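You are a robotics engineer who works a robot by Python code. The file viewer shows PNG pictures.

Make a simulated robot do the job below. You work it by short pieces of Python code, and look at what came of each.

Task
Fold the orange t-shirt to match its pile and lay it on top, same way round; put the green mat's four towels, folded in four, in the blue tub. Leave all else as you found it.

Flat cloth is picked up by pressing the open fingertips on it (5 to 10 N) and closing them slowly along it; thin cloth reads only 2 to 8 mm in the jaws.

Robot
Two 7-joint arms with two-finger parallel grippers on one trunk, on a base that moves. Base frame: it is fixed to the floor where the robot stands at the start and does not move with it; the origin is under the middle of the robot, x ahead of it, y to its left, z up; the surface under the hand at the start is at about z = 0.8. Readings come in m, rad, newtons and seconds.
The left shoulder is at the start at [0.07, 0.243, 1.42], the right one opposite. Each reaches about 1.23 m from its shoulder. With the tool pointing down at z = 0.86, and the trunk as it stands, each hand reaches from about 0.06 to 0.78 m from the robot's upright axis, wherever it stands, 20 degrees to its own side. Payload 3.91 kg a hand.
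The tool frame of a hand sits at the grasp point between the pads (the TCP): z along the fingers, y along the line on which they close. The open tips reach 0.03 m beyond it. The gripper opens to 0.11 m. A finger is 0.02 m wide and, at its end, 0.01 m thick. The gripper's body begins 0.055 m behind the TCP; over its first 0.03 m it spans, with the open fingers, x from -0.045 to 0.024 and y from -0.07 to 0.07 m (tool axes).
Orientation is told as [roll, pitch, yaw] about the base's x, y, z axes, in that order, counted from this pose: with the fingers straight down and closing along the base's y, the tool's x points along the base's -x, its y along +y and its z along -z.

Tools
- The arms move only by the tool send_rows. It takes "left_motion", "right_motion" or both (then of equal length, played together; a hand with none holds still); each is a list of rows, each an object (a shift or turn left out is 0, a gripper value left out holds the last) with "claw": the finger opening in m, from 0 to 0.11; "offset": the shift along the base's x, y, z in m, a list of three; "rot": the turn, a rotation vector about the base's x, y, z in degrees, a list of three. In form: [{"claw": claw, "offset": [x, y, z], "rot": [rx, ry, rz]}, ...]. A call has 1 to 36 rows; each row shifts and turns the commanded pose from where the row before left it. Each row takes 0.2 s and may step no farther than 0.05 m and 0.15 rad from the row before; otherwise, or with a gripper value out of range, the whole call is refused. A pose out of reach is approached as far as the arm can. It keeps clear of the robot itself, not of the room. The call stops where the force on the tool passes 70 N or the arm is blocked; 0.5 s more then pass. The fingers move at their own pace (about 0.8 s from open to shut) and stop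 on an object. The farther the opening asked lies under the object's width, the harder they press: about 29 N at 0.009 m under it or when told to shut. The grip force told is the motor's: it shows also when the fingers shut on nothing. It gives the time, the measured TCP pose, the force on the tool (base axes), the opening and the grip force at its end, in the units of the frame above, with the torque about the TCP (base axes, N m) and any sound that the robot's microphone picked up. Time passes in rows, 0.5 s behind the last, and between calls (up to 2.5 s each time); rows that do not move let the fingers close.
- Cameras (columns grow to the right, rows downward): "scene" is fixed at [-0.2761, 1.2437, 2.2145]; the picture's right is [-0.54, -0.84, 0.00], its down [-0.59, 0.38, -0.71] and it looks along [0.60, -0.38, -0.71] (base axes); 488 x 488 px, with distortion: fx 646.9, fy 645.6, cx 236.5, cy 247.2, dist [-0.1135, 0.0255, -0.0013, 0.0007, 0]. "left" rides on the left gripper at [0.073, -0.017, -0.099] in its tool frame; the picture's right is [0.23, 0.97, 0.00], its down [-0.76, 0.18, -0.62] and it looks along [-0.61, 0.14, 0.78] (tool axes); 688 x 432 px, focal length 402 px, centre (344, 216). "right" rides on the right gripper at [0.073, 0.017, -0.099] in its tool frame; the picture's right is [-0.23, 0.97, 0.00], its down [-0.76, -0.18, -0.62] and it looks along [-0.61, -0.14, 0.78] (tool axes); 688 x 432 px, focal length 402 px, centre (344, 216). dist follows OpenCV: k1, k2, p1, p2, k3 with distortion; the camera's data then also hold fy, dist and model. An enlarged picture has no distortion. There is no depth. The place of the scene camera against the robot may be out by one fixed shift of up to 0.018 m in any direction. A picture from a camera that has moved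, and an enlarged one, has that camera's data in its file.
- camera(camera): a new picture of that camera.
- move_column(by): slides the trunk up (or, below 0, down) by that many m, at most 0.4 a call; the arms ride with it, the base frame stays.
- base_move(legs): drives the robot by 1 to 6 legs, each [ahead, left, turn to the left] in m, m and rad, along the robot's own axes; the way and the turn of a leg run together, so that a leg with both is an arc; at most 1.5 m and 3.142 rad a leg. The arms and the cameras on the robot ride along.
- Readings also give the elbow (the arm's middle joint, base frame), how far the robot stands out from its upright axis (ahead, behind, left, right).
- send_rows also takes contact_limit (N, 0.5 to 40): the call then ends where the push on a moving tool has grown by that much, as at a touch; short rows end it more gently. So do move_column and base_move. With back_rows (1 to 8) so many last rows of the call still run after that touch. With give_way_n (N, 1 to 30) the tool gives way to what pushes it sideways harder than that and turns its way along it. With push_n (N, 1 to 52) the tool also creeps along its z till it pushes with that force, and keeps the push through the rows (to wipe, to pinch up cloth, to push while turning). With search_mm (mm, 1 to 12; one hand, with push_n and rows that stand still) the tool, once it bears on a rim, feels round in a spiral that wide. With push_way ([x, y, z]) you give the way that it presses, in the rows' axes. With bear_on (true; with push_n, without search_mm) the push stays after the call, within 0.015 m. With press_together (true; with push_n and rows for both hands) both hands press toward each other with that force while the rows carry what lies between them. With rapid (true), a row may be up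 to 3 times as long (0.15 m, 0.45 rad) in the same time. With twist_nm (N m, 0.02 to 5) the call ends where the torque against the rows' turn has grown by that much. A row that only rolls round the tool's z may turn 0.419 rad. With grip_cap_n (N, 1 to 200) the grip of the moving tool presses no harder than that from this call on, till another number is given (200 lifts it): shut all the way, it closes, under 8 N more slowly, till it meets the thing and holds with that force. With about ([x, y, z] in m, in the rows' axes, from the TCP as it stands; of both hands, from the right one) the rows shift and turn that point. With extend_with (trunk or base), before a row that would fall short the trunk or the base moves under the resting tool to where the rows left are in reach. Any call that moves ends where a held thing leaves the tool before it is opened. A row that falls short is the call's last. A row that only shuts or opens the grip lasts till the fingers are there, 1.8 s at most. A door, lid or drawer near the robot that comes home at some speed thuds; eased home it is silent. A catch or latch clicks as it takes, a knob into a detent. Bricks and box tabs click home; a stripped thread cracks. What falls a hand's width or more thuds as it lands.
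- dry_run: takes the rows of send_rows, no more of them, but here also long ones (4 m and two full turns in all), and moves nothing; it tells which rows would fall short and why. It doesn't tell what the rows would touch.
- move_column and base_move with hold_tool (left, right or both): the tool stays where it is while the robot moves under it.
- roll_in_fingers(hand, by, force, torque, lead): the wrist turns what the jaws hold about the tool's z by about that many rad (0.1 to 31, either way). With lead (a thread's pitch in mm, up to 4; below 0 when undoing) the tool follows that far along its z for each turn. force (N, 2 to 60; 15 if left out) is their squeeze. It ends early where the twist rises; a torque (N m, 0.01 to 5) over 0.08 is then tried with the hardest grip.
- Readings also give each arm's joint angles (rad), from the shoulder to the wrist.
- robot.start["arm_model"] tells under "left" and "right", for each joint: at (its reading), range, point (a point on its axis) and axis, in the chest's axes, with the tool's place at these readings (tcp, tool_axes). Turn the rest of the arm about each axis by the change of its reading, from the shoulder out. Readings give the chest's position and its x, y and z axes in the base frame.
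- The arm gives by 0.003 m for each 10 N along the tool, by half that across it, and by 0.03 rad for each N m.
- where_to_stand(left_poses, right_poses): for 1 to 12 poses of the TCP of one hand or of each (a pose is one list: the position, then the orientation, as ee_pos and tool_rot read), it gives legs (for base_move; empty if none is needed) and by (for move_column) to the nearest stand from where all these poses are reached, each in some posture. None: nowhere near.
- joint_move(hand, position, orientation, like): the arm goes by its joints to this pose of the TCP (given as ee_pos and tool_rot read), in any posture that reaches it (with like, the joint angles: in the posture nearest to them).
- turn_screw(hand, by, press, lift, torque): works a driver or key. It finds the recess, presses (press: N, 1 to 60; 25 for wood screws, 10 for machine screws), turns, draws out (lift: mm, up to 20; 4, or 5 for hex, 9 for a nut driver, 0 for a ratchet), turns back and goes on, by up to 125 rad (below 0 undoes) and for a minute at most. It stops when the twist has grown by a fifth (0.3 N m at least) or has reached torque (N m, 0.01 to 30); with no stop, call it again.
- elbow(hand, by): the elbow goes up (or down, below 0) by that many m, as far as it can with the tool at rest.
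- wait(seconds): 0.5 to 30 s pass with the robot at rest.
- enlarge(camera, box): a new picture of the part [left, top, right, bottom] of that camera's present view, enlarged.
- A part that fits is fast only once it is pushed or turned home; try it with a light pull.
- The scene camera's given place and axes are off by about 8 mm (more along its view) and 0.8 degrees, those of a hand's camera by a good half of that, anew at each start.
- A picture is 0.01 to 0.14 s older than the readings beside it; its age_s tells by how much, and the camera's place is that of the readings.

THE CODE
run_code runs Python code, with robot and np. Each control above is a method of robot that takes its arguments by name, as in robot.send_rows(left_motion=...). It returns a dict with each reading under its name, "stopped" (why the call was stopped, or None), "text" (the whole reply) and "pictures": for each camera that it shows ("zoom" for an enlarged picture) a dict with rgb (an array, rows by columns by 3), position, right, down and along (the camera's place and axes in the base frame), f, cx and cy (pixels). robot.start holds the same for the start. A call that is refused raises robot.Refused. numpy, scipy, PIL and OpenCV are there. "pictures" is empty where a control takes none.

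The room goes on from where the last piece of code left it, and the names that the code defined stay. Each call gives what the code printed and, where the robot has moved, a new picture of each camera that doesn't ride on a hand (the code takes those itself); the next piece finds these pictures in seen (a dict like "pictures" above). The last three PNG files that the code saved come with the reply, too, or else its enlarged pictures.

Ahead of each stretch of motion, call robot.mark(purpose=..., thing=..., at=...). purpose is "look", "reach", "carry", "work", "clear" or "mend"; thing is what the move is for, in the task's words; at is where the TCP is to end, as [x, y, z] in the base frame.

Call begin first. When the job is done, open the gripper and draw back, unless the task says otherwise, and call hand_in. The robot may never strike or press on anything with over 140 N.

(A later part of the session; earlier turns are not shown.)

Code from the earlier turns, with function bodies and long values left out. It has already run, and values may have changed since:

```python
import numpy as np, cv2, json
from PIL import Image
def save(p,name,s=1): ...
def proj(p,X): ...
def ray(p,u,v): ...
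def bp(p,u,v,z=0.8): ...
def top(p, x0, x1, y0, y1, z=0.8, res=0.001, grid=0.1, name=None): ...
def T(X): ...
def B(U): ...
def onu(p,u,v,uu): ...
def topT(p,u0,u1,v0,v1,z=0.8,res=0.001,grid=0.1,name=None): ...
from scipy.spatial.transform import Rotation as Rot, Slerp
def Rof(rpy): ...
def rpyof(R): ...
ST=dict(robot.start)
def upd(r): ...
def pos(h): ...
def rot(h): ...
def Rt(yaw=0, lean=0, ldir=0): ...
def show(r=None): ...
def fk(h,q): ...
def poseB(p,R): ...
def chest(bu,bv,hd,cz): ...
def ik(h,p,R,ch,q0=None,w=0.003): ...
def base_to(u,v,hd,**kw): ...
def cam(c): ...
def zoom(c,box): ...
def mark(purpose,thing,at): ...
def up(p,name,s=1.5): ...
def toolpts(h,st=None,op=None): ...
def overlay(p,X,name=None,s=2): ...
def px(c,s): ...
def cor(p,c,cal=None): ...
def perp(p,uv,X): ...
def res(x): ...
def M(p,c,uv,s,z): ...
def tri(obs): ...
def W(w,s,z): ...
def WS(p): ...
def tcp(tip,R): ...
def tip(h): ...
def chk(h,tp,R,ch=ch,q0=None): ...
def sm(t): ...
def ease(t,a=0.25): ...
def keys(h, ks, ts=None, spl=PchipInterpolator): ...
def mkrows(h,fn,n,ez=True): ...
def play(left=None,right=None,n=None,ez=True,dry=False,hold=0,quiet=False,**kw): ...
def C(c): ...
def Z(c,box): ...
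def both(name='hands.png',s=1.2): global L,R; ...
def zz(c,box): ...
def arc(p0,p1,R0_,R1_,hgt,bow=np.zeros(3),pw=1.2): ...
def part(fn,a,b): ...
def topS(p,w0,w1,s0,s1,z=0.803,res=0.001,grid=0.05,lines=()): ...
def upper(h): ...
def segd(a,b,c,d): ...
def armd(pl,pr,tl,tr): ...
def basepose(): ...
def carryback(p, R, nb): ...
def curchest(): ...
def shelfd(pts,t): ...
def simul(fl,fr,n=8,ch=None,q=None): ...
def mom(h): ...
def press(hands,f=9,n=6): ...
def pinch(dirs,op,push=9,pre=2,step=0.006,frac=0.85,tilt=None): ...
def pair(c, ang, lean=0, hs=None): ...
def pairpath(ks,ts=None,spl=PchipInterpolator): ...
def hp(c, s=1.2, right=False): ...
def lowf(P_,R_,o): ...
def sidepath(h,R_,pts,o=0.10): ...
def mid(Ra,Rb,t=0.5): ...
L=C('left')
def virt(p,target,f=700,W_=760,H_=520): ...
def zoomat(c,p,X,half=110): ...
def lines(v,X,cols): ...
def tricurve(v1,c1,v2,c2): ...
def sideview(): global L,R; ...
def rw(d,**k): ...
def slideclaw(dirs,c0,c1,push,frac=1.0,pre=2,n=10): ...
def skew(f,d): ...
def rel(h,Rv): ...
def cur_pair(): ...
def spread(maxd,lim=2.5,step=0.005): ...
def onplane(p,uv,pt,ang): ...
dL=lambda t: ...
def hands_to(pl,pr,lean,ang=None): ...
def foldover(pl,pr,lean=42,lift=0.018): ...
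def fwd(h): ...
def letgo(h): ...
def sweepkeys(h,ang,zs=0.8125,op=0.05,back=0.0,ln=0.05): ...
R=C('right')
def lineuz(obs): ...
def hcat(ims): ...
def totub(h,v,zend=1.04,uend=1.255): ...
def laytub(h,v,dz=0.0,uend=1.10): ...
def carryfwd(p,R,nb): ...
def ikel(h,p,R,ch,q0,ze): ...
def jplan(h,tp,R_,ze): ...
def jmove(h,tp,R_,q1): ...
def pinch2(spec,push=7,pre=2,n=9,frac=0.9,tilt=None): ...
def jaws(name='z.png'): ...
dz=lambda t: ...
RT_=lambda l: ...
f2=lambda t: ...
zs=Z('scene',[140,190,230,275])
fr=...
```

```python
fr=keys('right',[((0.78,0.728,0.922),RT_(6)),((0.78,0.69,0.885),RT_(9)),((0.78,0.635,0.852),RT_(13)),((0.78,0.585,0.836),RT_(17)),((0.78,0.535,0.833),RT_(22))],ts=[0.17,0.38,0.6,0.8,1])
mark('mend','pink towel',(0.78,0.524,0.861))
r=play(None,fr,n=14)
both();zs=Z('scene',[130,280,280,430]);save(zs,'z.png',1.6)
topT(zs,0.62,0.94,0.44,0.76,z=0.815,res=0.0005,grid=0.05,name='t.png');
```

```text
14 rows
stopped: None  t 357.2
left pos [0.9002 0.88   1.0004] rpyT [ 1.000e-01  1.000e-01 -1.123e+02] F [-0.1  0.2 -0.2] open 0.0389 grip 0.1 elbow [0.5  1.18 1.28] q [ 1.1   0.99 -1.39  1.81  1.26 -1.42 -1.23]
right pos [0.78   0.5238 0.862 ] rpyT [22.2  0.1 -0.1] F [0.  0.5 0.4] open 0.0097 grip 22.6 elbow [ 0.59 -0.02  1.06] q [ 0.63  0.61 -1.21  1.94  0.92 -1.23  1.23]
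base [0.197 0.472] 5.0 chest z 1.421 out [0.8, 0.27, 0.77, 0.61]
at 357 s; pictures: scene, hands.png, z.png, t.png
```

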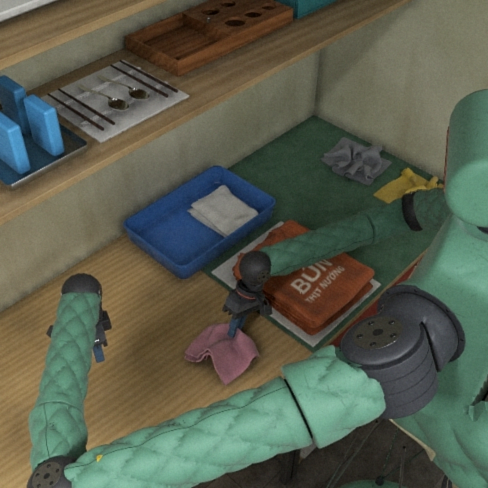

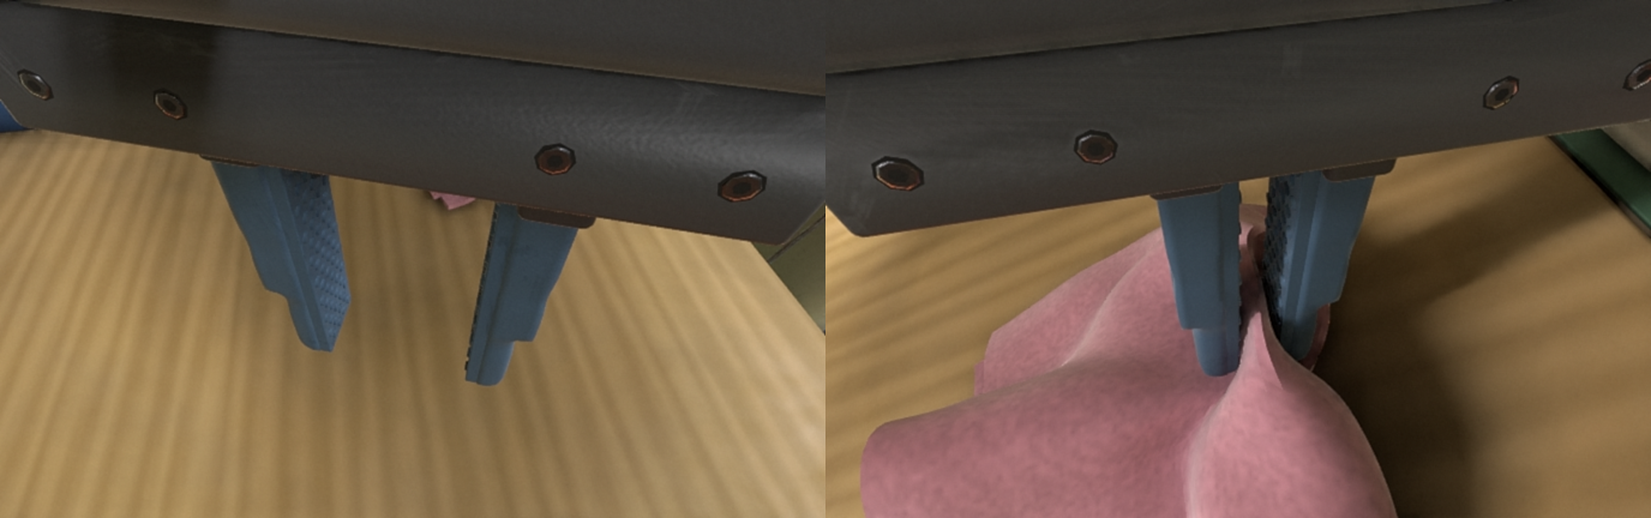

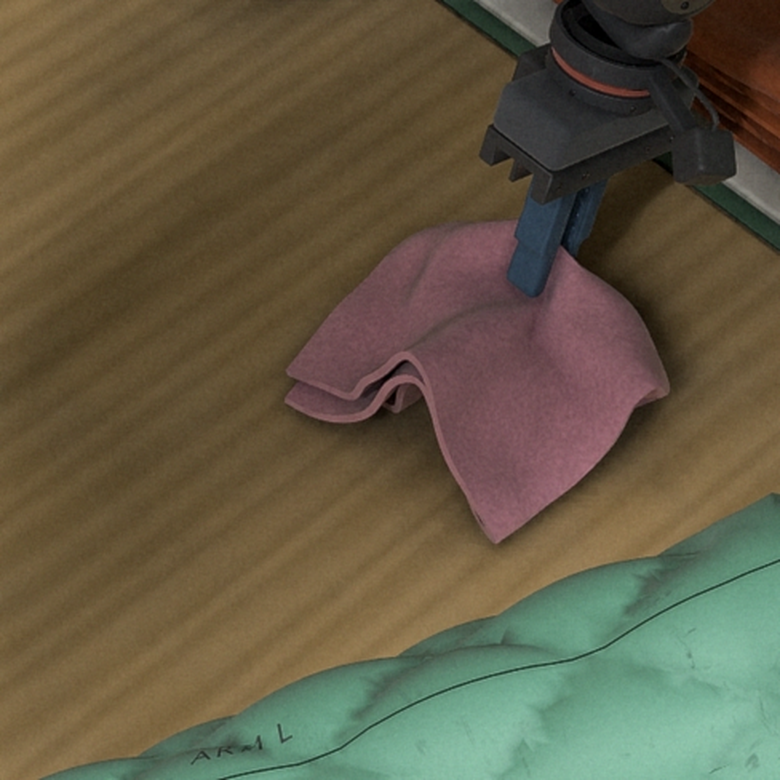

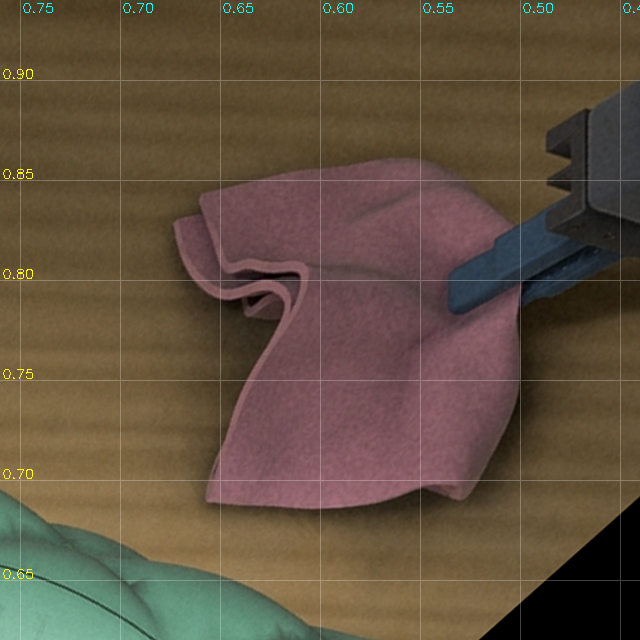

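```python
p=tip('right');RFl=Rt(-180,8,0)
fr=keys('right',[(p+[0,-0.004,0.002],None,0.036),(p+[-0.005,-0.012,0.04],RT_(16),0.044),((0.73,0.60,0.905),Rt(0,5,200),0.044),((0.703,0.645,0.885),Rt(0,6,180),0.044)],ts=[0.2,0.45,0.78,1])
fl=keys('left',[((0.885,0.78,0.95),mid(rot('left'),RFl,0.55),0.044),((0.86,0.67,0.90),RFl,0.044)],ts=[0.55,1])
q=simul(fl,fr,4)
mark('mend','pink towel',(0.70,0.645,0.915))
r=play(fl,fr,n=12)
both();zs=Z('scene',[130,280,280,430]);save(zs,'z.png',1.6)
Image.fromarray(np.hstack([topT(p_,0.63,0.93,0.47,0.72,z=0.81,res=0.0005,grid=0.05) for p_ in(zs,L,R)])).save('t.png')
```

```text
0.00 l e0.000 q[ 1.1  1.  -1.4  1.8  1.3 -1.4 -1.2] elb[0.5  1.17 1.28] shelf0.22 rwall1.21 r e0.000 q[ 0.6  0.6 -1.2  1.9  0.9 -1.2  1.2] elb[ 0.59 -0.01  1.05] shelf0.41 rwall0.47 d0.40
0.25 l e0.000 q[ 1.1  0.9 -1.4  1.8  1.3 -1.4 -1.5] elb[0.53 1.16 1.27] shelf0.22 rwall1.21 r e0.000 q[ 0.6  0.6 -1.2  1.9  0.9 -1.3  1.2] elb[ 0.6  -0.02  1.06] shelf0.40 rwall0.47 d0.36
0.50 l e0.000 q[ 1.1  0.9 -1.4  1.8  1.3 -1.4 -1.7] elb[0.55 1.14 1.26] shelf0.23 rwall1.21 r e0.000 q[ 0.7  0.6 -1.2  2.   0.9 -1.4  1.3] elb[ 0.62 -0.    1.07] shelf0.37 rwall0.48 d0.30
0.75 l e0.000 q[ 1.1  0.8 -1.5  1.8  1.3 -1.5 -1.9] elb[0.58 1.11 1.25] shelf0.25 rwall1.21 r e0.000 q[ 0.8  0.4 -1.3  2.   0.8 -1.7  1.5] elb[0.66 0.09 1.06] shelf0.38 rwall0.57 d0.21
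1.00 l e0.000 q[ 1.1  0.7 -1.5  1.8  1.3 -1.5 -2.1] elb[0.61 1.07 1.23] shelf0.29 rwall1.15 r e0.000 q[ 0.8  0.3 -1.4  1.9  0.7 -1.7  1.6] elb[0.67 0.15 1.05] shelf0.42 rwall0.63 d0.17
12 rows
stopped: None  t 360.2
left pos [0.864  0.6704 0.9301] rpyT [-1.000e-01 -8.000e+00 -1.797e+02] F [0.4 0.2 0.2] open 0.044 grip 0.0 elbow [0.61 1.07 1.23] q [ 1.1   0.7  -1.54  1.8   1.27 -1.47 -2.1 ]
right pos [0.6997 0.6447 0.9143] rpyT [ 0.1 -6.   0.1] F [-0.1  0.   0. ] open 0.0445 grip 0.2 elbow [0.66 0.15 1.05] q [ 0.77  0.3  -1.41  1.97  0.7  -1.74  1.59]
base [0.197 0.472] 5.0 chest z 1.4214 out [0.8, 0.27, 0.64, 0.44]
at 360 s; pictures: scene, hands.png, z.png, t.png
```

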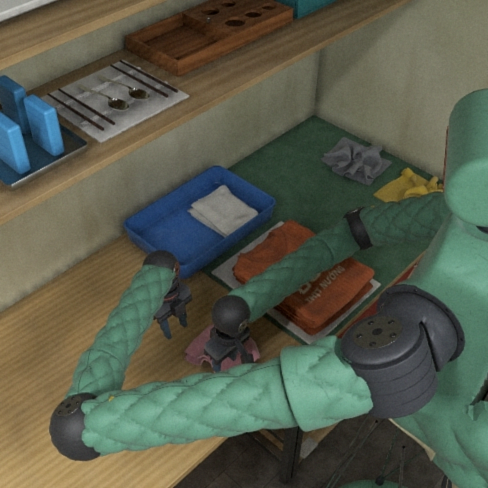

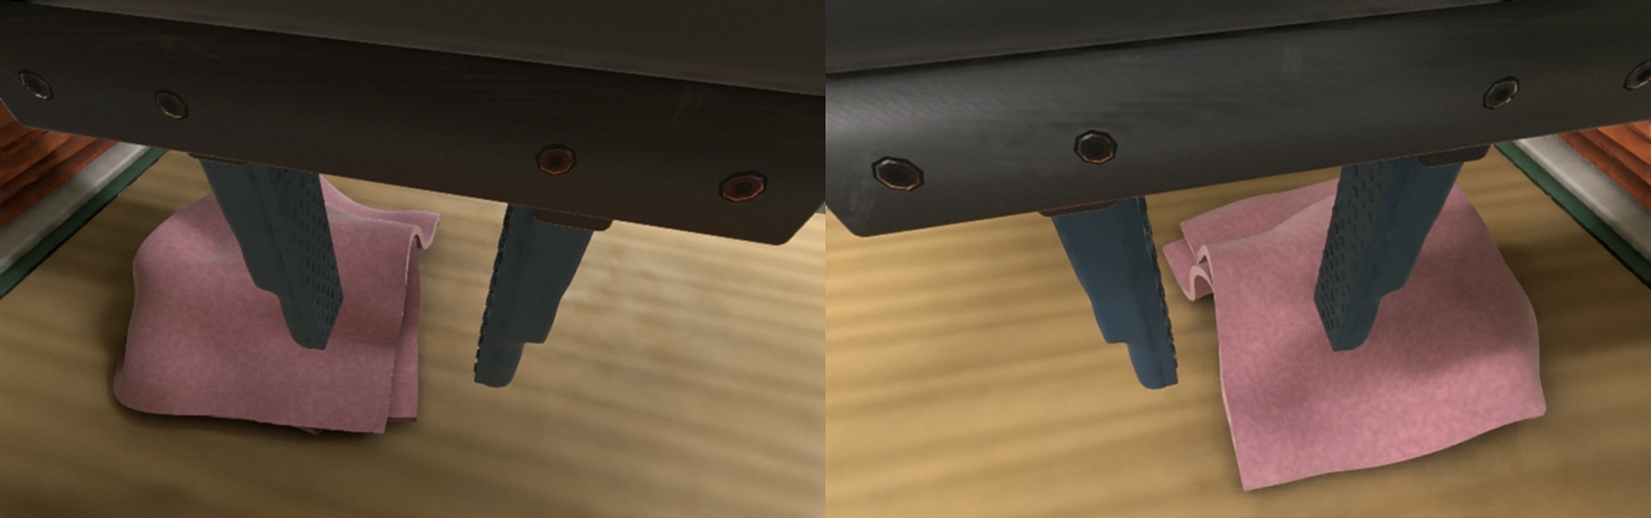

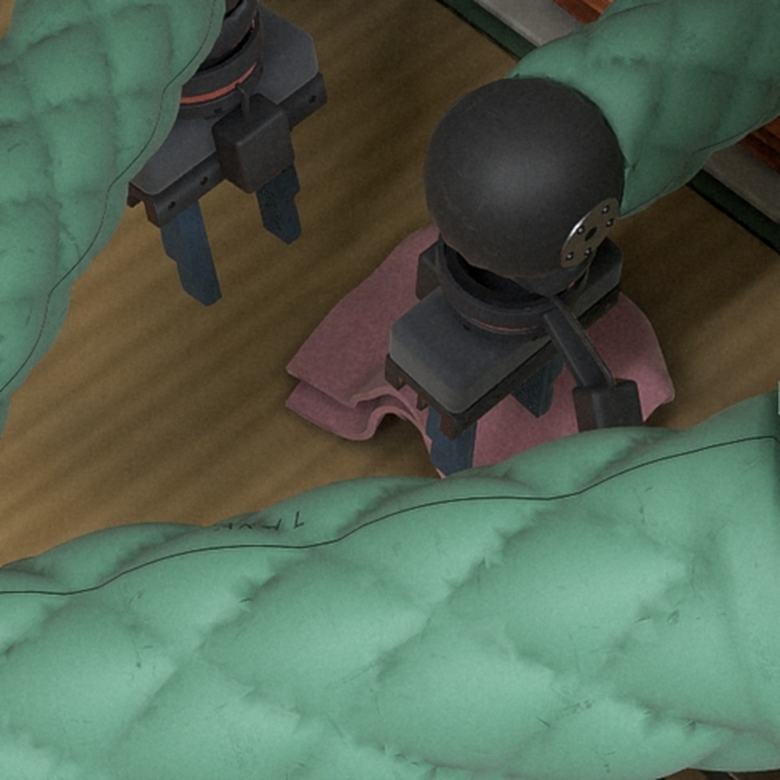

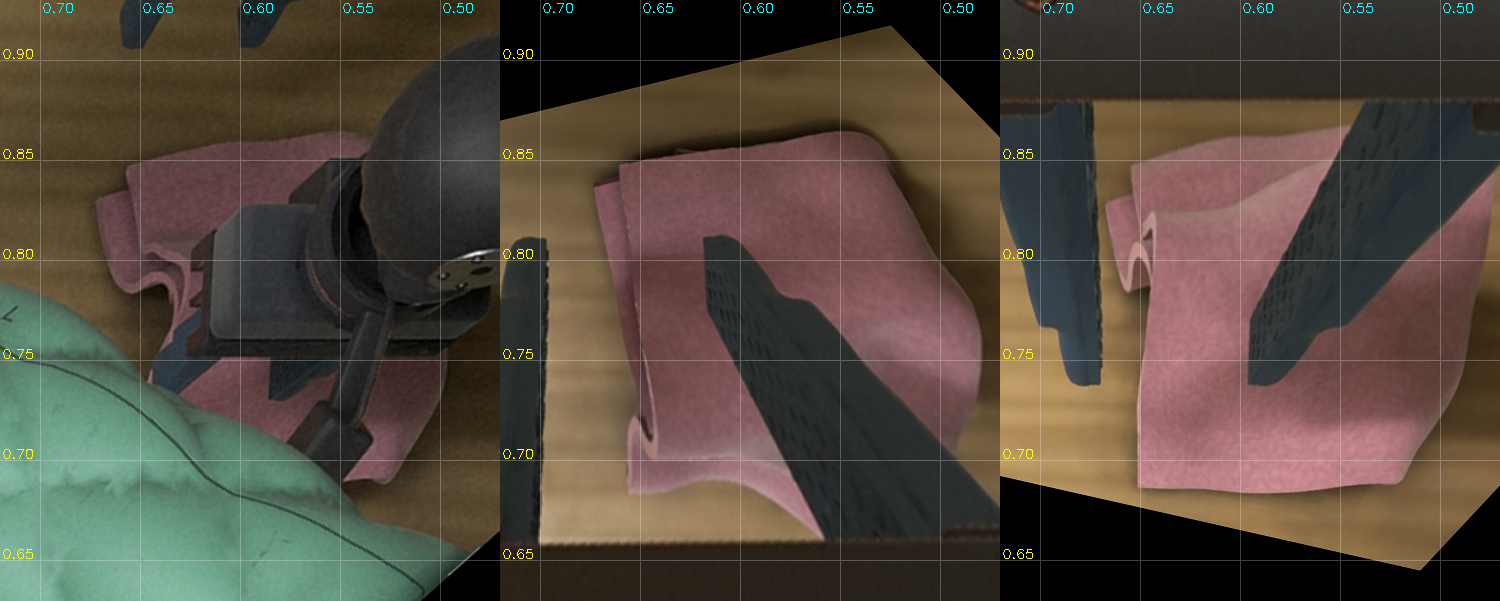

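```python
RGl,RGr=Rt(-178,10.6,49),Rt(0,9.4,122)
gl=np.array([0.826,0.660,0.816]);gr=np.array([0.706,0.649,0.818])
mark('mend','pink towel',tcp(gl,RGl))
play(keys('left',[(gl+[0.006,0.002,0.03],RGl,0.044),(gl,RGl,0.044)],ts=[0.6,1]),keys('right',[(gr+[0,0,0.025],RGr,0.04),(gr,RGr,0.04)],ts=[0.6,1]),n=6,quiet=True)
press(['left','right'],5,5)
both();jaws()
```

```text
left F tool [ 0.3 -0.1 -1.3] centre of pressure (tool x,y) [-0.034   0.0588] tip [0.8249 0.6585 0.808 ] y axis [ 0.04 -0.99  0.13]
right F tool [ 0.1  0.  -0.1] centre of pressure (tool x,y) [ 0.059  -0.0536] tip [0.7072 0.6479 0.8084] y axis [ 0.    0.99 -0.14]
at 363 s; pictures: scene, hands.png, z.png
```

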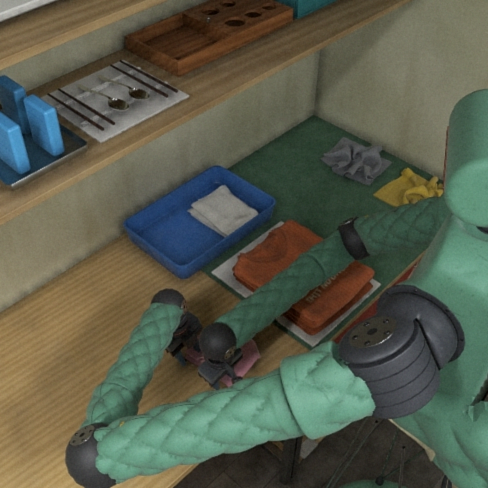

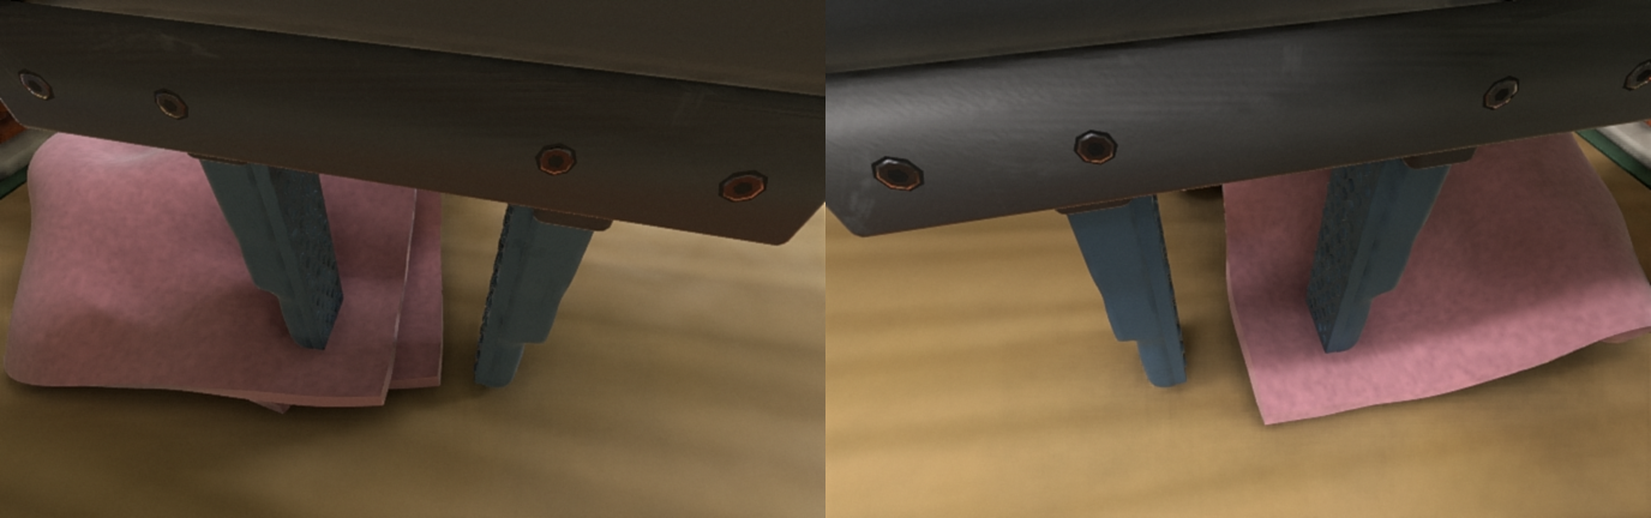

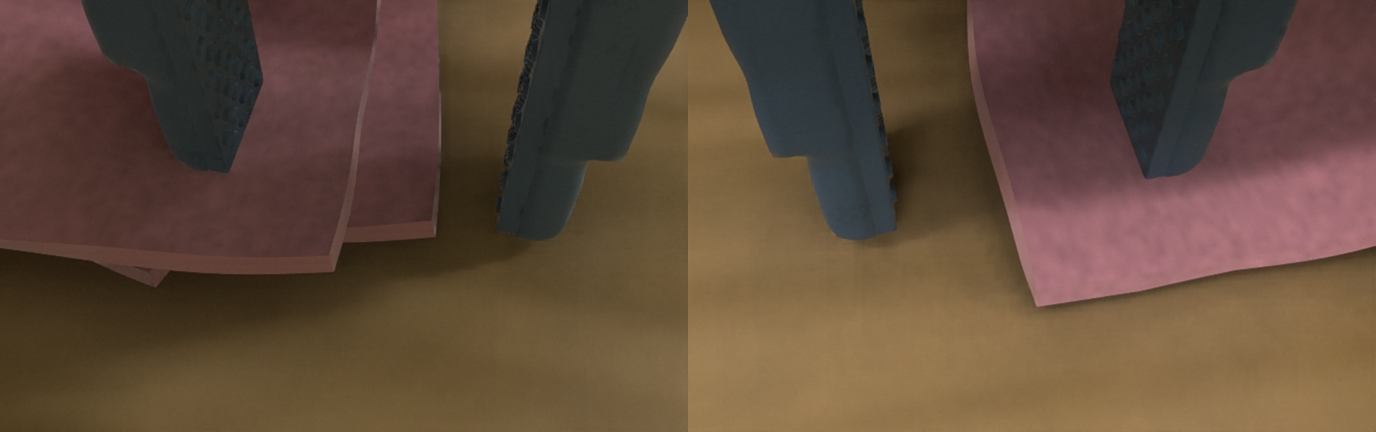

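```python
mark('mend','pink towel',(0.828,0.645,0.836))
pinch2({'left':((0,-1),0.044),'right':((0,-1),0.04)},push=6,pre=4,n=7)
jaws()
```

```text
stopped: None  t 366.7
left pos [0.8289 0.6448 0.8373] rpyT [   8.1   -7.2 -178.8] F [0.4 1.1 4.7] open 0.0077 grip 6.3 elbow [0.58 1.07 1.17] q [ 0.96  0.69 -1.53  1.76  1.21 -1.26 -2.11]
right pos [0.7041 0.637  0.8372] rpyT [-8.  -5.   0.3] F [0.3 2.6 7.7] open 0.006 grip 22.5 elbow [0.65 0.16 1.03] q [ 0.74  0.27 -1.48  1.82  0.67 -1.75  1.56]
base [0.197 0.472] 5.0 chest z 1.4215 out [0.76, 0.27, 0.64, 0.42]
at 367 s; pictures: scene, z.png
```

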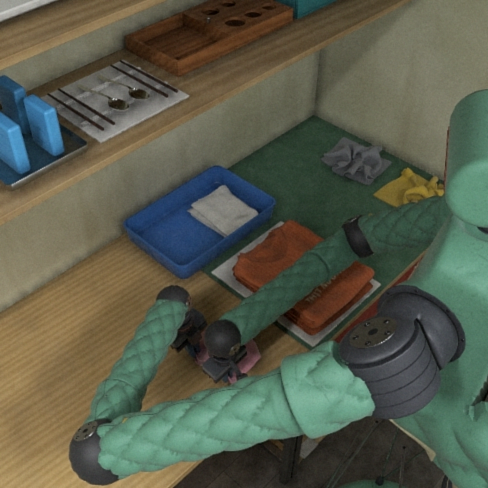

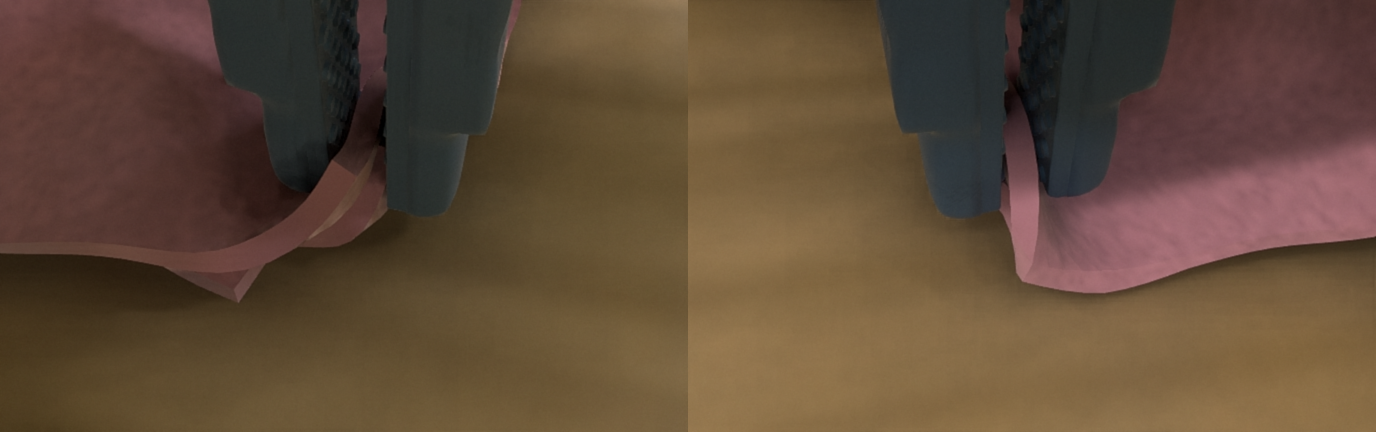

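```python
c0,a0,h0=cur_pair();print(c0,a0,h0)
def blend(h,f,t1=0.4):
    # start the path f from the hand's present orientation
    dR=rot(h)@f(0)[1].T;rv=Rot.from_matrix(dR).as_rotvec();dp=tip(h)-f(0)[0]
    def g(t):
        p,R_,c=f(t);w=1-min(1,t/t1);w=w*w*(3-2*w)
        return p+dp*w,Rot.from_rotvec(rv*w).as_matrix()@R_,c
    return g
ul,ur=pairpath([(c0,a0,-8,h0),((0.77,0.625,0.88),-85,-8,0.07),((0.785,0.60,0.99),-62,-14,0.078),((0.82,0.57,1.085),-30,-26,0.082),((0.86,0.55,1.13),-5,-36,0.083)],ts=[0,0.2,0.48,0.76,1])
ul,ur=blend('left',ul,0.6),blend('right',ur,0.6)
q=simul(ul,ur,5)
mark('carry','pink towel',(0.84,0.55,1.155))
r=play(part(ul,0,0.2),part(ur,0,0.2),n=5)
both();jaws()
```

```text
[0.76597901 0.63667259 0.80771953] -86.28655921035133 0.05937475232286354
0.00 l e0.000 q[ 1.   0.7 -1.5  1.7  1.2 -1.3 -2.1] elb[0.58 1.06 1.17] shelf0.39 rwall1.13 r e0.000 q[ 0.7  0.3 -1.5  1.8  0.7 -1.7  1.6] elb[0.66 0.16 1.03] shelf0.48 rwall0.65 d0.12
0.20 l e0.000 q[ 1.   0.7 -1.5  1.8  1.2 -1.3 -2.1] elb[0.59 1.07 1.2 ] shelf0.32 rwall1.12 r e0.000 q[ 0.8  0.3 -1.4  1.9  0.8 -1.8  1.5] elb[0.67 0.15 1.05] shelf0.43 rwall0.64 d0.14
0.40 l e0.000 q[ 1.   0.8 -1.4  1.9  1.2 -1.3 -1.7] elb[0.58 1.1  1.22] shelf0.26 rwall1.12 r e0.000 q[ 0.9  0.3 -1.4  2.   0.9 -2.   1.3] elb[0.71 0.13 1.11] shelf0.37 rwall0.61 d0.15
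0.60 l e0.000 q[ 1.   0.8 -1.3  2.1  1.1 -1.3 -1.3] elb[0.55 1.12 1.23] shelf0.23 rwall1.13 r e0.000 q[ 1.1  0.4 -1.5  2.1  1.  -2.   1. ] elb[0.75 0.09 1.19] shelf0.31 rwall0.58 d0.16
0.80 l e0.000 q[ 1.   0.8 -1.2  2.2  0.9 -1.4 -0.8] elb[0.54 1.13 1.22] shelf0.25 rwall1.13 r e0.000 q[ 1.3  0.5 -1.6  2.2  0.9 -1.9  0.6] elb[0.77 0.04 1.28] shelf0.25 rwall0.53 d0.16
1.00 l e0.000 q[ 1.   0.8 -1.2  2.3  0.6 -1.5 -0.4] elb[0.56 1.1  1.2 ] shelf0.26 rwall1.12 r e0.000 q[ 1.4  0.6 -1.6  2.3  0.7 -1.7  0.2] elb[ 0.75 -0.02  1.34] shelf0.25 rwall0.46 d0.17
5 rows
stopped: None  t 368.1
left pos [0.8418 0.6343 0.908 ] rpyT [   7.4   -5.5 -176.8] F [-0.1  0.  -0.1] open 0.0043 grip 28.7 elbow [0.59 1.07 1.2 ] q [ 1.02  0.7  -1.49  1.84  1.22 -1.34 -2.03]
right pos [0.6991 0.6211 0.907 ] rpyT [-8.3 -3.8  2.4] F [-0.5 -0.2 -0.2] open 0.0043 grip 17.4 elbow [0.68 0.15 1.06] q [ 0.81  0.3  -1.46  1.94  0.78 -1.84  1.58]
base [0.197 0.472] 5.0 chest z 1.4211 out [0.77, 0.27, 0.65, 0.44]
at 368 s; pictures: scene, hands.png, z.png
```

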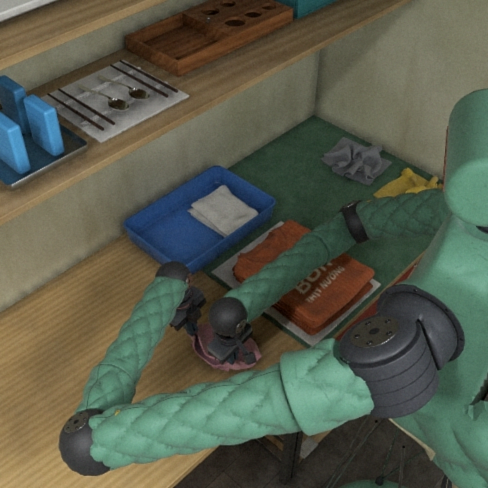

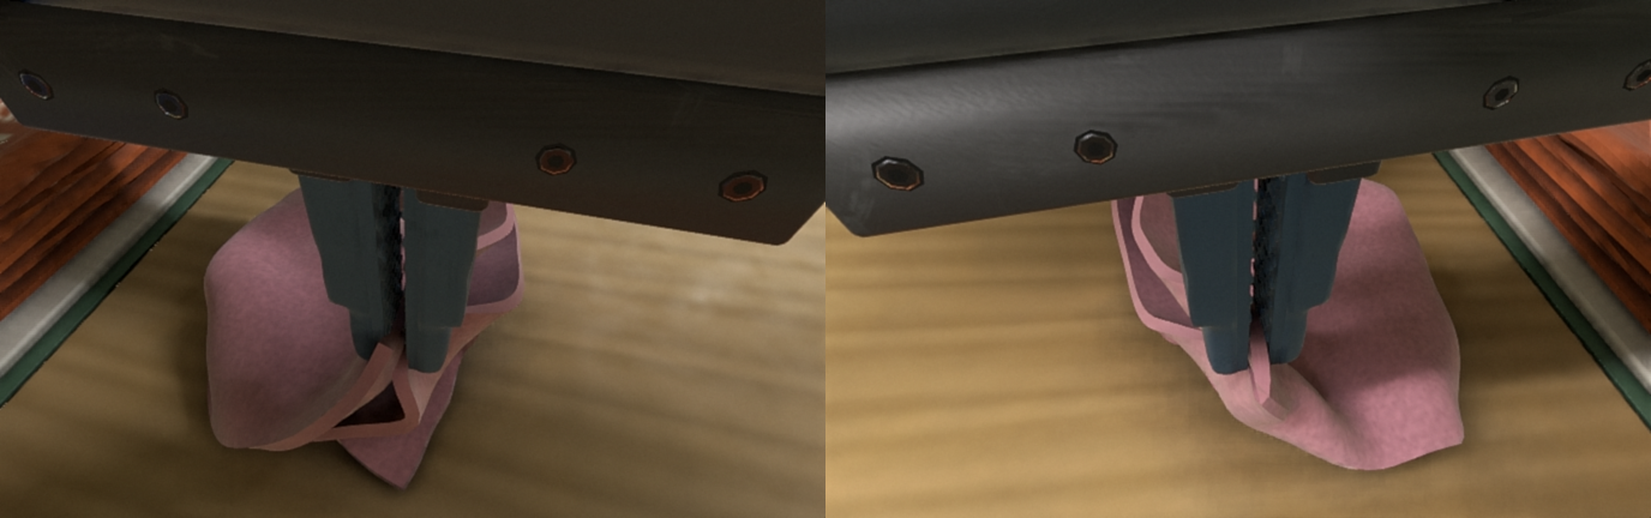

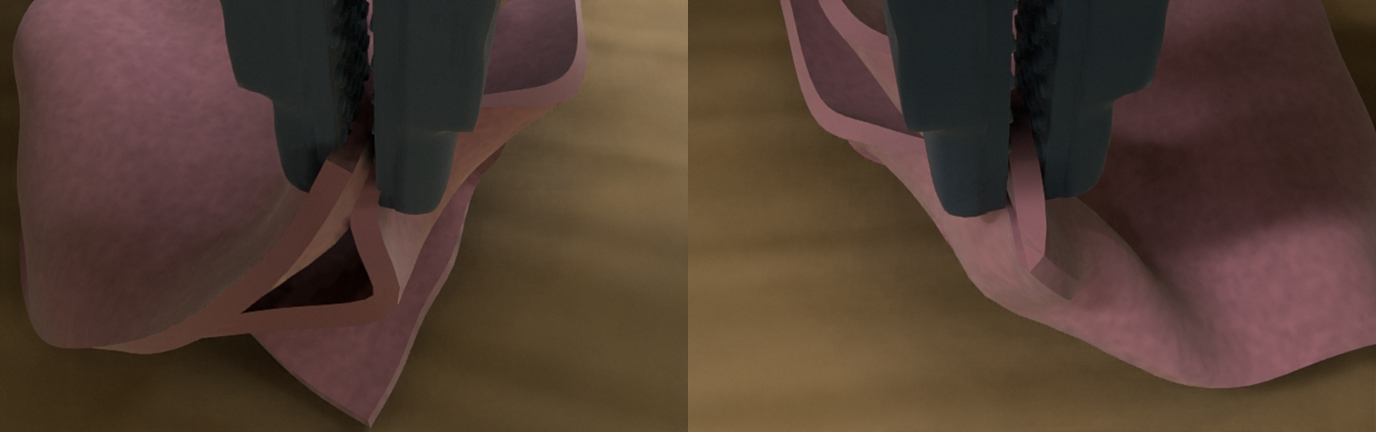

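```python
r=play(part(ul,0.2,1),part(ur,0.2,1),n=12)
both();save(Z('scene',[130,200,310,400]),'z.png',1.6)
```

```text
17 rows
stopped: None  t 372.1
left pos [0.8501 0.6333 1.1538] rpyT [ 36.    0.1 -94.7] F [ 0.5 -2.  -0.3] open 0.0041 grip 28.8 elbow [0.57 1.11 1.21] q [ 1.01  0.77 -1.19  2.28  0.65 -1.56 -0.41]
right pos [0.8354 0.4697 1.1541] rpyT [-35.5   0.   84.9] F [-0.1  1.8  0.3] open 0.0027 grip 28.6 elbow [ 0.77 -0.01  1.43] q [ 1.61  0.62 -1.86  2.28  0.82 -1.55  0.35]
base [0.197 0.472] 5.0 chest z 1.4211 out [0.7, 0.27, 0.68, 0.62]
at 373 s; pictures: scene, hands.png, z.png
```

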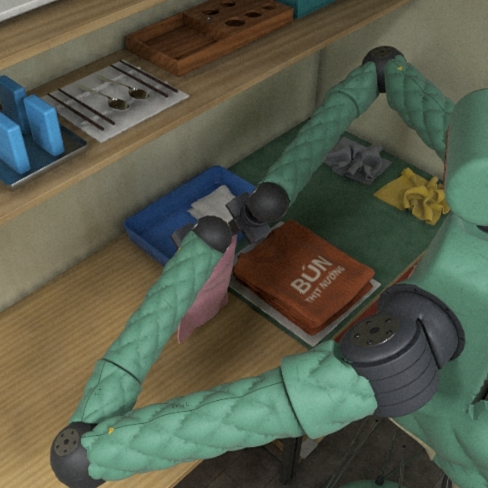

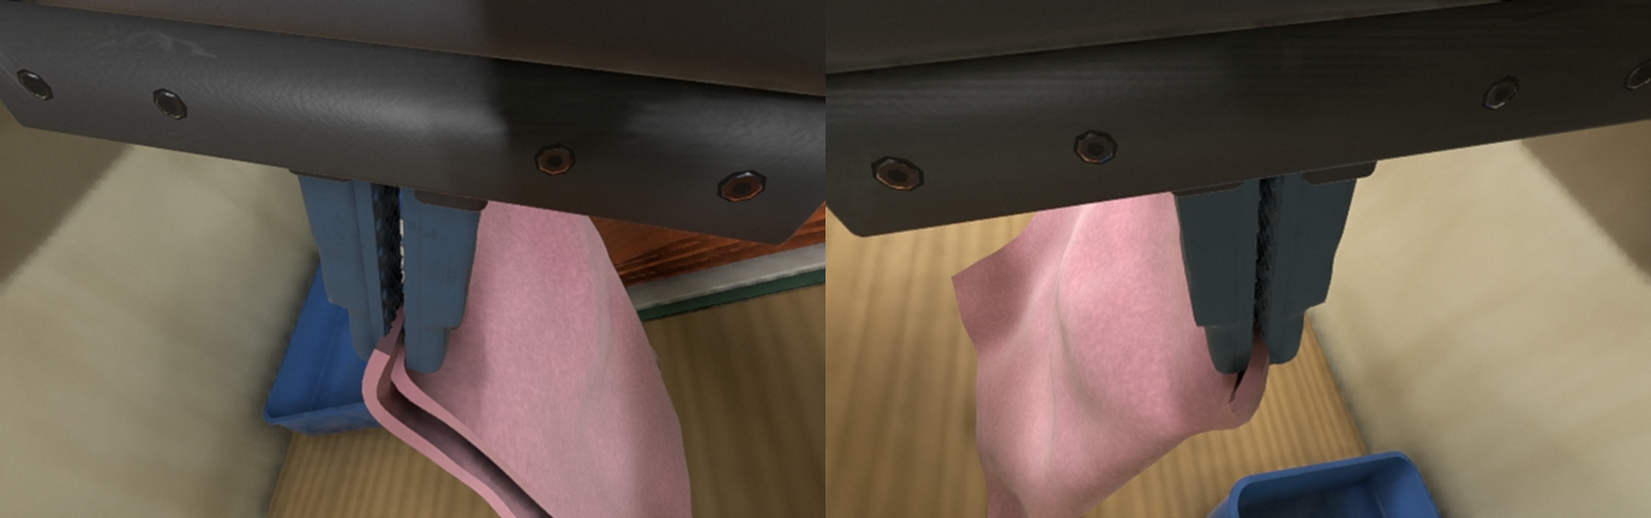

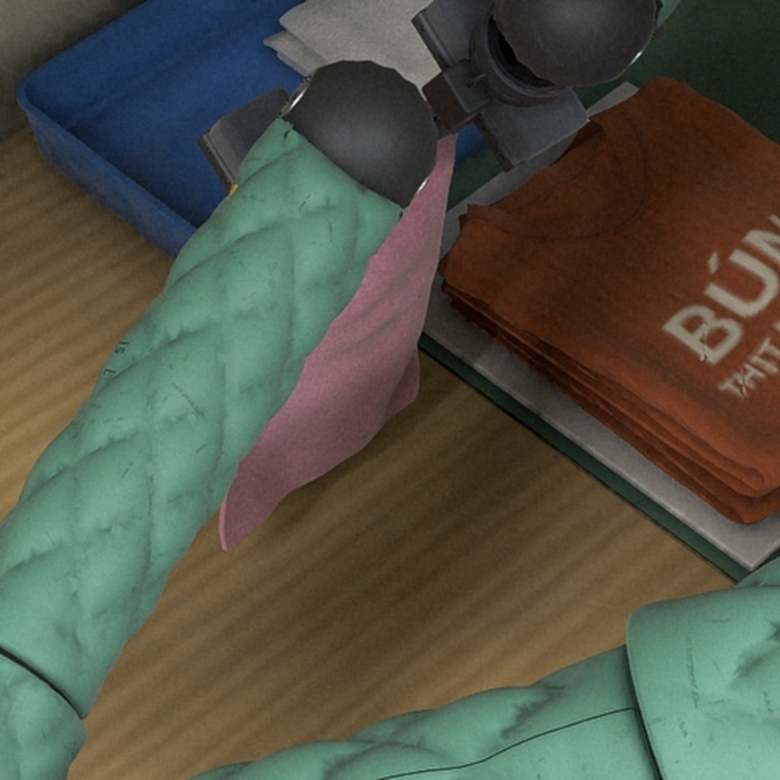

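```python
jaws()
c0,a0,h0=cur_pair();print(c0,a0,h0)
nb=(0.24,0.40,0)
pp=[carryfwd(tip(h),rot(h),nb)[0] for h in('left','right')];cc=(pp[0]+pp[1])/2;print(cc)
VT=0.362
vl,vr=pairpath([(cc,-10,-36,0.08),((1.05,0.385,1.135),-4,-50,0.08),((1.2,VT,1.11),0,-48,0.08),((1.215,VT,1.06),0,-40,0.08),((1.15,VT,0.98),0,-25,0.08),((1.08,VT,0.925),0,-8,0.08),((1.14,VT,0.89),0,5,0.08),((1.19,VT,0.835),0,14,0.08)])
ch=chest(*nb,1.42);q={h:np.array(ST[h+'_joint angles']) for h in('left','right')}
simul(vl,vr,7,ch,q);
```

```text
[0.86019674 0.55004792 1.12960378] -5.212807548194448 0.08221297804917502
[0.90747503 0.41908665 1.12960378]
0.00 l e0.000 q[ 1.   0.8 -1.2  2.3  0.7 -1.5 -0.4] elb[0.66 0.99 1.21] shelf0.21 rwall0.99 r e0.000 q[ 1.6  0.6 -1.9  2.3  0.8 -1.5  0.3] elb[ 0.77 -0.12  1.42] shelf0.23 rwall0.36 d0.16
0.14 l e0.000 q[ 1.   0.6 -1.2  2.   0.4 -1.4 -0.4] elb[0.71 0.94 1.2 ] shelf0.15 rwall0.95 r e0.000 q[ 1.6  0.6 -1.9  2.   0.5 -1.3  0.2] elb[ 0.76 -0.14  1.43] shelf0.16 rwall0.34 d0.16
0.29 l e0.000 q[ 1.1  0.5 -1.2  1.6  0.4 -1.3 -0.5] elb[0.76 0.85 1.21] shelf0.13 rwall0.93 r e0.000 q[ 1.6  0.6 -1.9  1.7  0.7 -1.  -0.1] elb[ 0.78 -0.11  1.42] shelf0.09 rwall0.37 d0.16
0.43 l e0.000 q[ 1.1  0.4 -1.2  1.5  0.5 -1.3 -0.5] elb[0.76 0.83 1.2 ] shelf0.15 rwall0.93 r e0.000 q[ 1.6  0.5 -1.9  1.5  0.8 -0.9 -0.2] elb[ 0.79 -0.09  1.41] shelf0.09 rwall0.39 d0.16
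0.57 l e0.000 q[ 1.   0.4 -1.2  1.5  0.7 -1.4 -0.6] elb[0.75 0.84 1.17] shelf0.20 rwall0.93 r e0.000 q[ 1.5  0.5 -1.9  1.5  1.1 -1.  -0.3] elb[ 0.79 -0.09  1.38] shelf0.13 rwall0.39 d0.16
0.71 l e0.000 q[ 1.   0.4 -1.2  1.5  0.9 -1.5 -0.6] elb[0.74 0.83 1.15] shelf0.24 rwall0.93 r e0.000 q[ 1.5  0.5 -1.9  1.5  1.3 -1.1 -0.5] elb[ 0.79 -0.09  1.35] shelf0.16 rwall0.39 d0.16
0.86 l e0.000 q[ 1.   0.3 -1.2  1.1  1.1 -1.6 -0.8] elb[0.77 0.75 1.16] shelf0.25 rwall0.93 r e0.000 q[ 1.4  0.4 -1.8  1.1  1.6 -1.2 -0.8] elb[ 0.81 -0.02  1.3 ] shelf0.16 rwall0.47 d0.16
1.00 l e0.000 q[ 1.1  0.  -1.2  0.5  1.1 -1.6 -1.1] elb[0.8  0.62 1.18] shelf0.25 rwall0.93 r e0.000 q[ 1.3  0.2 -1.8  0.6  1.7 -1.4 -1.1] elb[0.82 0.1  1.24] shelf0.20 rwall0.59 d0.16
at 375 s; pictures: z.png
```

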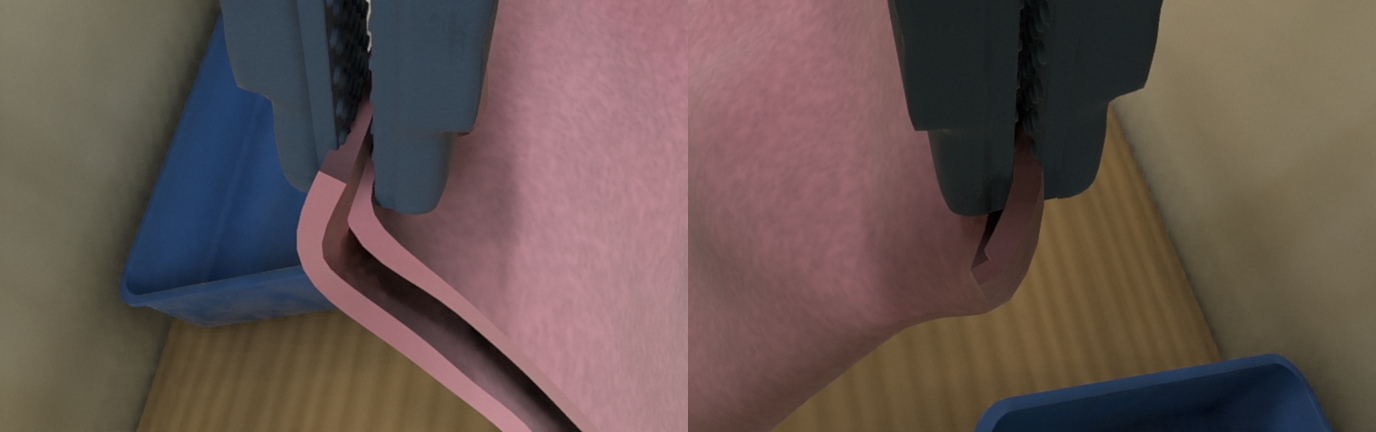

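```python
mark('carry','pink towel',(0.89,0.42,1.154))
r=robot.elbow(hand='right',by=-0.2);show(r)
base_to(0.24,0.40,0)
c0,a0,h0=cur_pair();print(c0,a0,h0)
vl,vr=pairpath([(c0,a0,-36,h0),((1.05,0.385,1.135),-4,-50,0.0805),((1.19,VT,1.118),0,-49,0.0805),((1.21,VT,1.085),0,-44,0.0805)],ts=[0,0.4,0.8,1])
q=simul(vl,vr,4)
```

```text
stopped: None  t 377.1
left pos [0.8501 0.6336 1.1535] rpyT [ 36.    0.1 -94.8] F [ 0.2 -2.1 -0.4] open 0.0041 grip 28.8 elbow [0.57 1.11 1.21] q [ 1.01  0.77 -1.19  2.28  0.65 -1.56 -0.41]
right pos [0.8349 0.4699 1.1536] rpyT [-35.4  -0.1  84.9] F [ 0.7  1.9 -0.8] open 0.0027 grip 29.5 elbow [ 0.72 -0.02  1.24] q [ 1.14  0.64 -1.37  2.28  0.63 -1.81  0.05]
base [0.197 0.472] 5.0 chest z 1.421 out [0.7, 0.27, 0.68, 0.62]
stopped: None  t 378.9
left pos [0.9076 0.4954 1.1524] rpyT [ 35.8   0.3 -99.8] F [ 0.  -2.2 -0.5] open 0.0041 grip 29.0 elbow [0.67 0.99 1.21] q [ 1.01  0.77 -1.19  2.28  0.65 -1.56 -0.41]
right pos [0.8774 0.3342 1.152 ] rpyT [-35.5  -0.1  79.9] F [ 0.1  1.2 -0.3] open 0.0027 grip 28.9 elbow [ 0.72 -0.14  1.24] q [ 1.14  0.64 -1.37  2.28  0.63 -1.81  0.04]
base [0.232 0.4  ] -0.1 chest z 1.421 out [0.7, 0.27, 0.68, 0.63]
[0.90975714 0.41186522 1.12782755] -10.650373844020137 0.0820677311091846
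0.00 l e0.000 q[ 1.   0.8 -1.2  2.3  0.7 -1.5 -0.4] elb[0.66 0.99 1.22] shelf0.21 rwall0.98 r e0.000 q[ 1.1  0.6 -1.4  2.3  0.6 -1.8  0. ] elb[ 0.73 -0.14  1.23] shelf0.23 rwall0.35 d0.16
0.25 l e0.000 q[ 1.   0.7 -1.2  2.1  0.4 -1.4 -0.4] elb[0.69 0.96 1.2 ] shelf0.18 rwall0.96 r e0.000 q[ 1.2  0.7 -1.4  2.1  0.4 -1.6 -0.1] elb[ 0.72 -0.16  1.25] shelf0.19 rwall0.33 d0.16
0.50 l e0.000 q[ 1.   0.6 -1.2  1.9  0.4 -1.4 -0.4] elb[0.72 0.92 1.2 ] shelf0.13 rwall0.94 r e0.000 q[ 1.2  0.7 -1.4  2.   0.4 -1.4 -0.2] elb[ 0.73 -0.16  1.27] shelf0.14 rwall0.33 d0.16
0.75 l e0.000 q[ 1.1  0.5 -1.2  1.7  0.4 -1.3 -0.4] elb[0.75 0.87 1.21] shelf0.12 rwall0.93 r e0.000 q[ 1.2  0.6 -1.4  1.7  0.5 -1.2 -0.3] elb[ 0.74 -0.14  1.27] shelf0.12 rwall0.35 d0.16
1.00 l e0.000 q[ 1.1  0.5 -1.2  1.6  0.5 -1.3 -0.5] elb[0.76 0.84 1.2 ] shelf0.14 rwall0.93 r e0.000 q[ 1.2  0.6 -1.4  1.6  0.6 -1.2 -0.4] elb[ 0.76 -0.12  1.27] shelf0.14 rwall0.37 d0.16
at 379 s; pictures: scene
```

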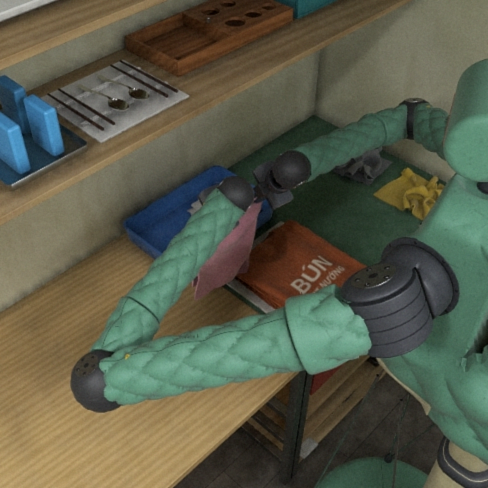

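```python
mark('carry','pink towel',(1.19,VT,1.107))
r=play(vl,vr,n=10)
both();save(Z('scene',[100,130,270,300]),'z.png',1.7)
```

```text
12 rows
stopped: None  t 381.9
left pos [1.1861 0.4474 1.1081] rpyT [ 44.1  -0.1 -90. ] F [ 0.6 -0.1 -0.5] open 0.0041 grip 28.8 elbow [0.75 0.86 1.2 ] q [ 1.08  0.46 -1.2   1.6   0.46 -1.31 -0.5 ]
right pos [1.1863 0.286  1.1085] rpyT [-44.2   0.3  89.7] F [-0.1  0.2 -0.1] open 0.0026 grip 28.9 elbow [ 0.75 -0.12  1.27] q [ 1.23  0.6  -1.41  1.64  0.58 -1.18 -0.4 ]
base [0.232 0.4  ] -0.1 chest z 1.421 out [0.98, 0.27, 0.55, 0.61]
at 383 s; pictures: scene, hands.png, z.png
```

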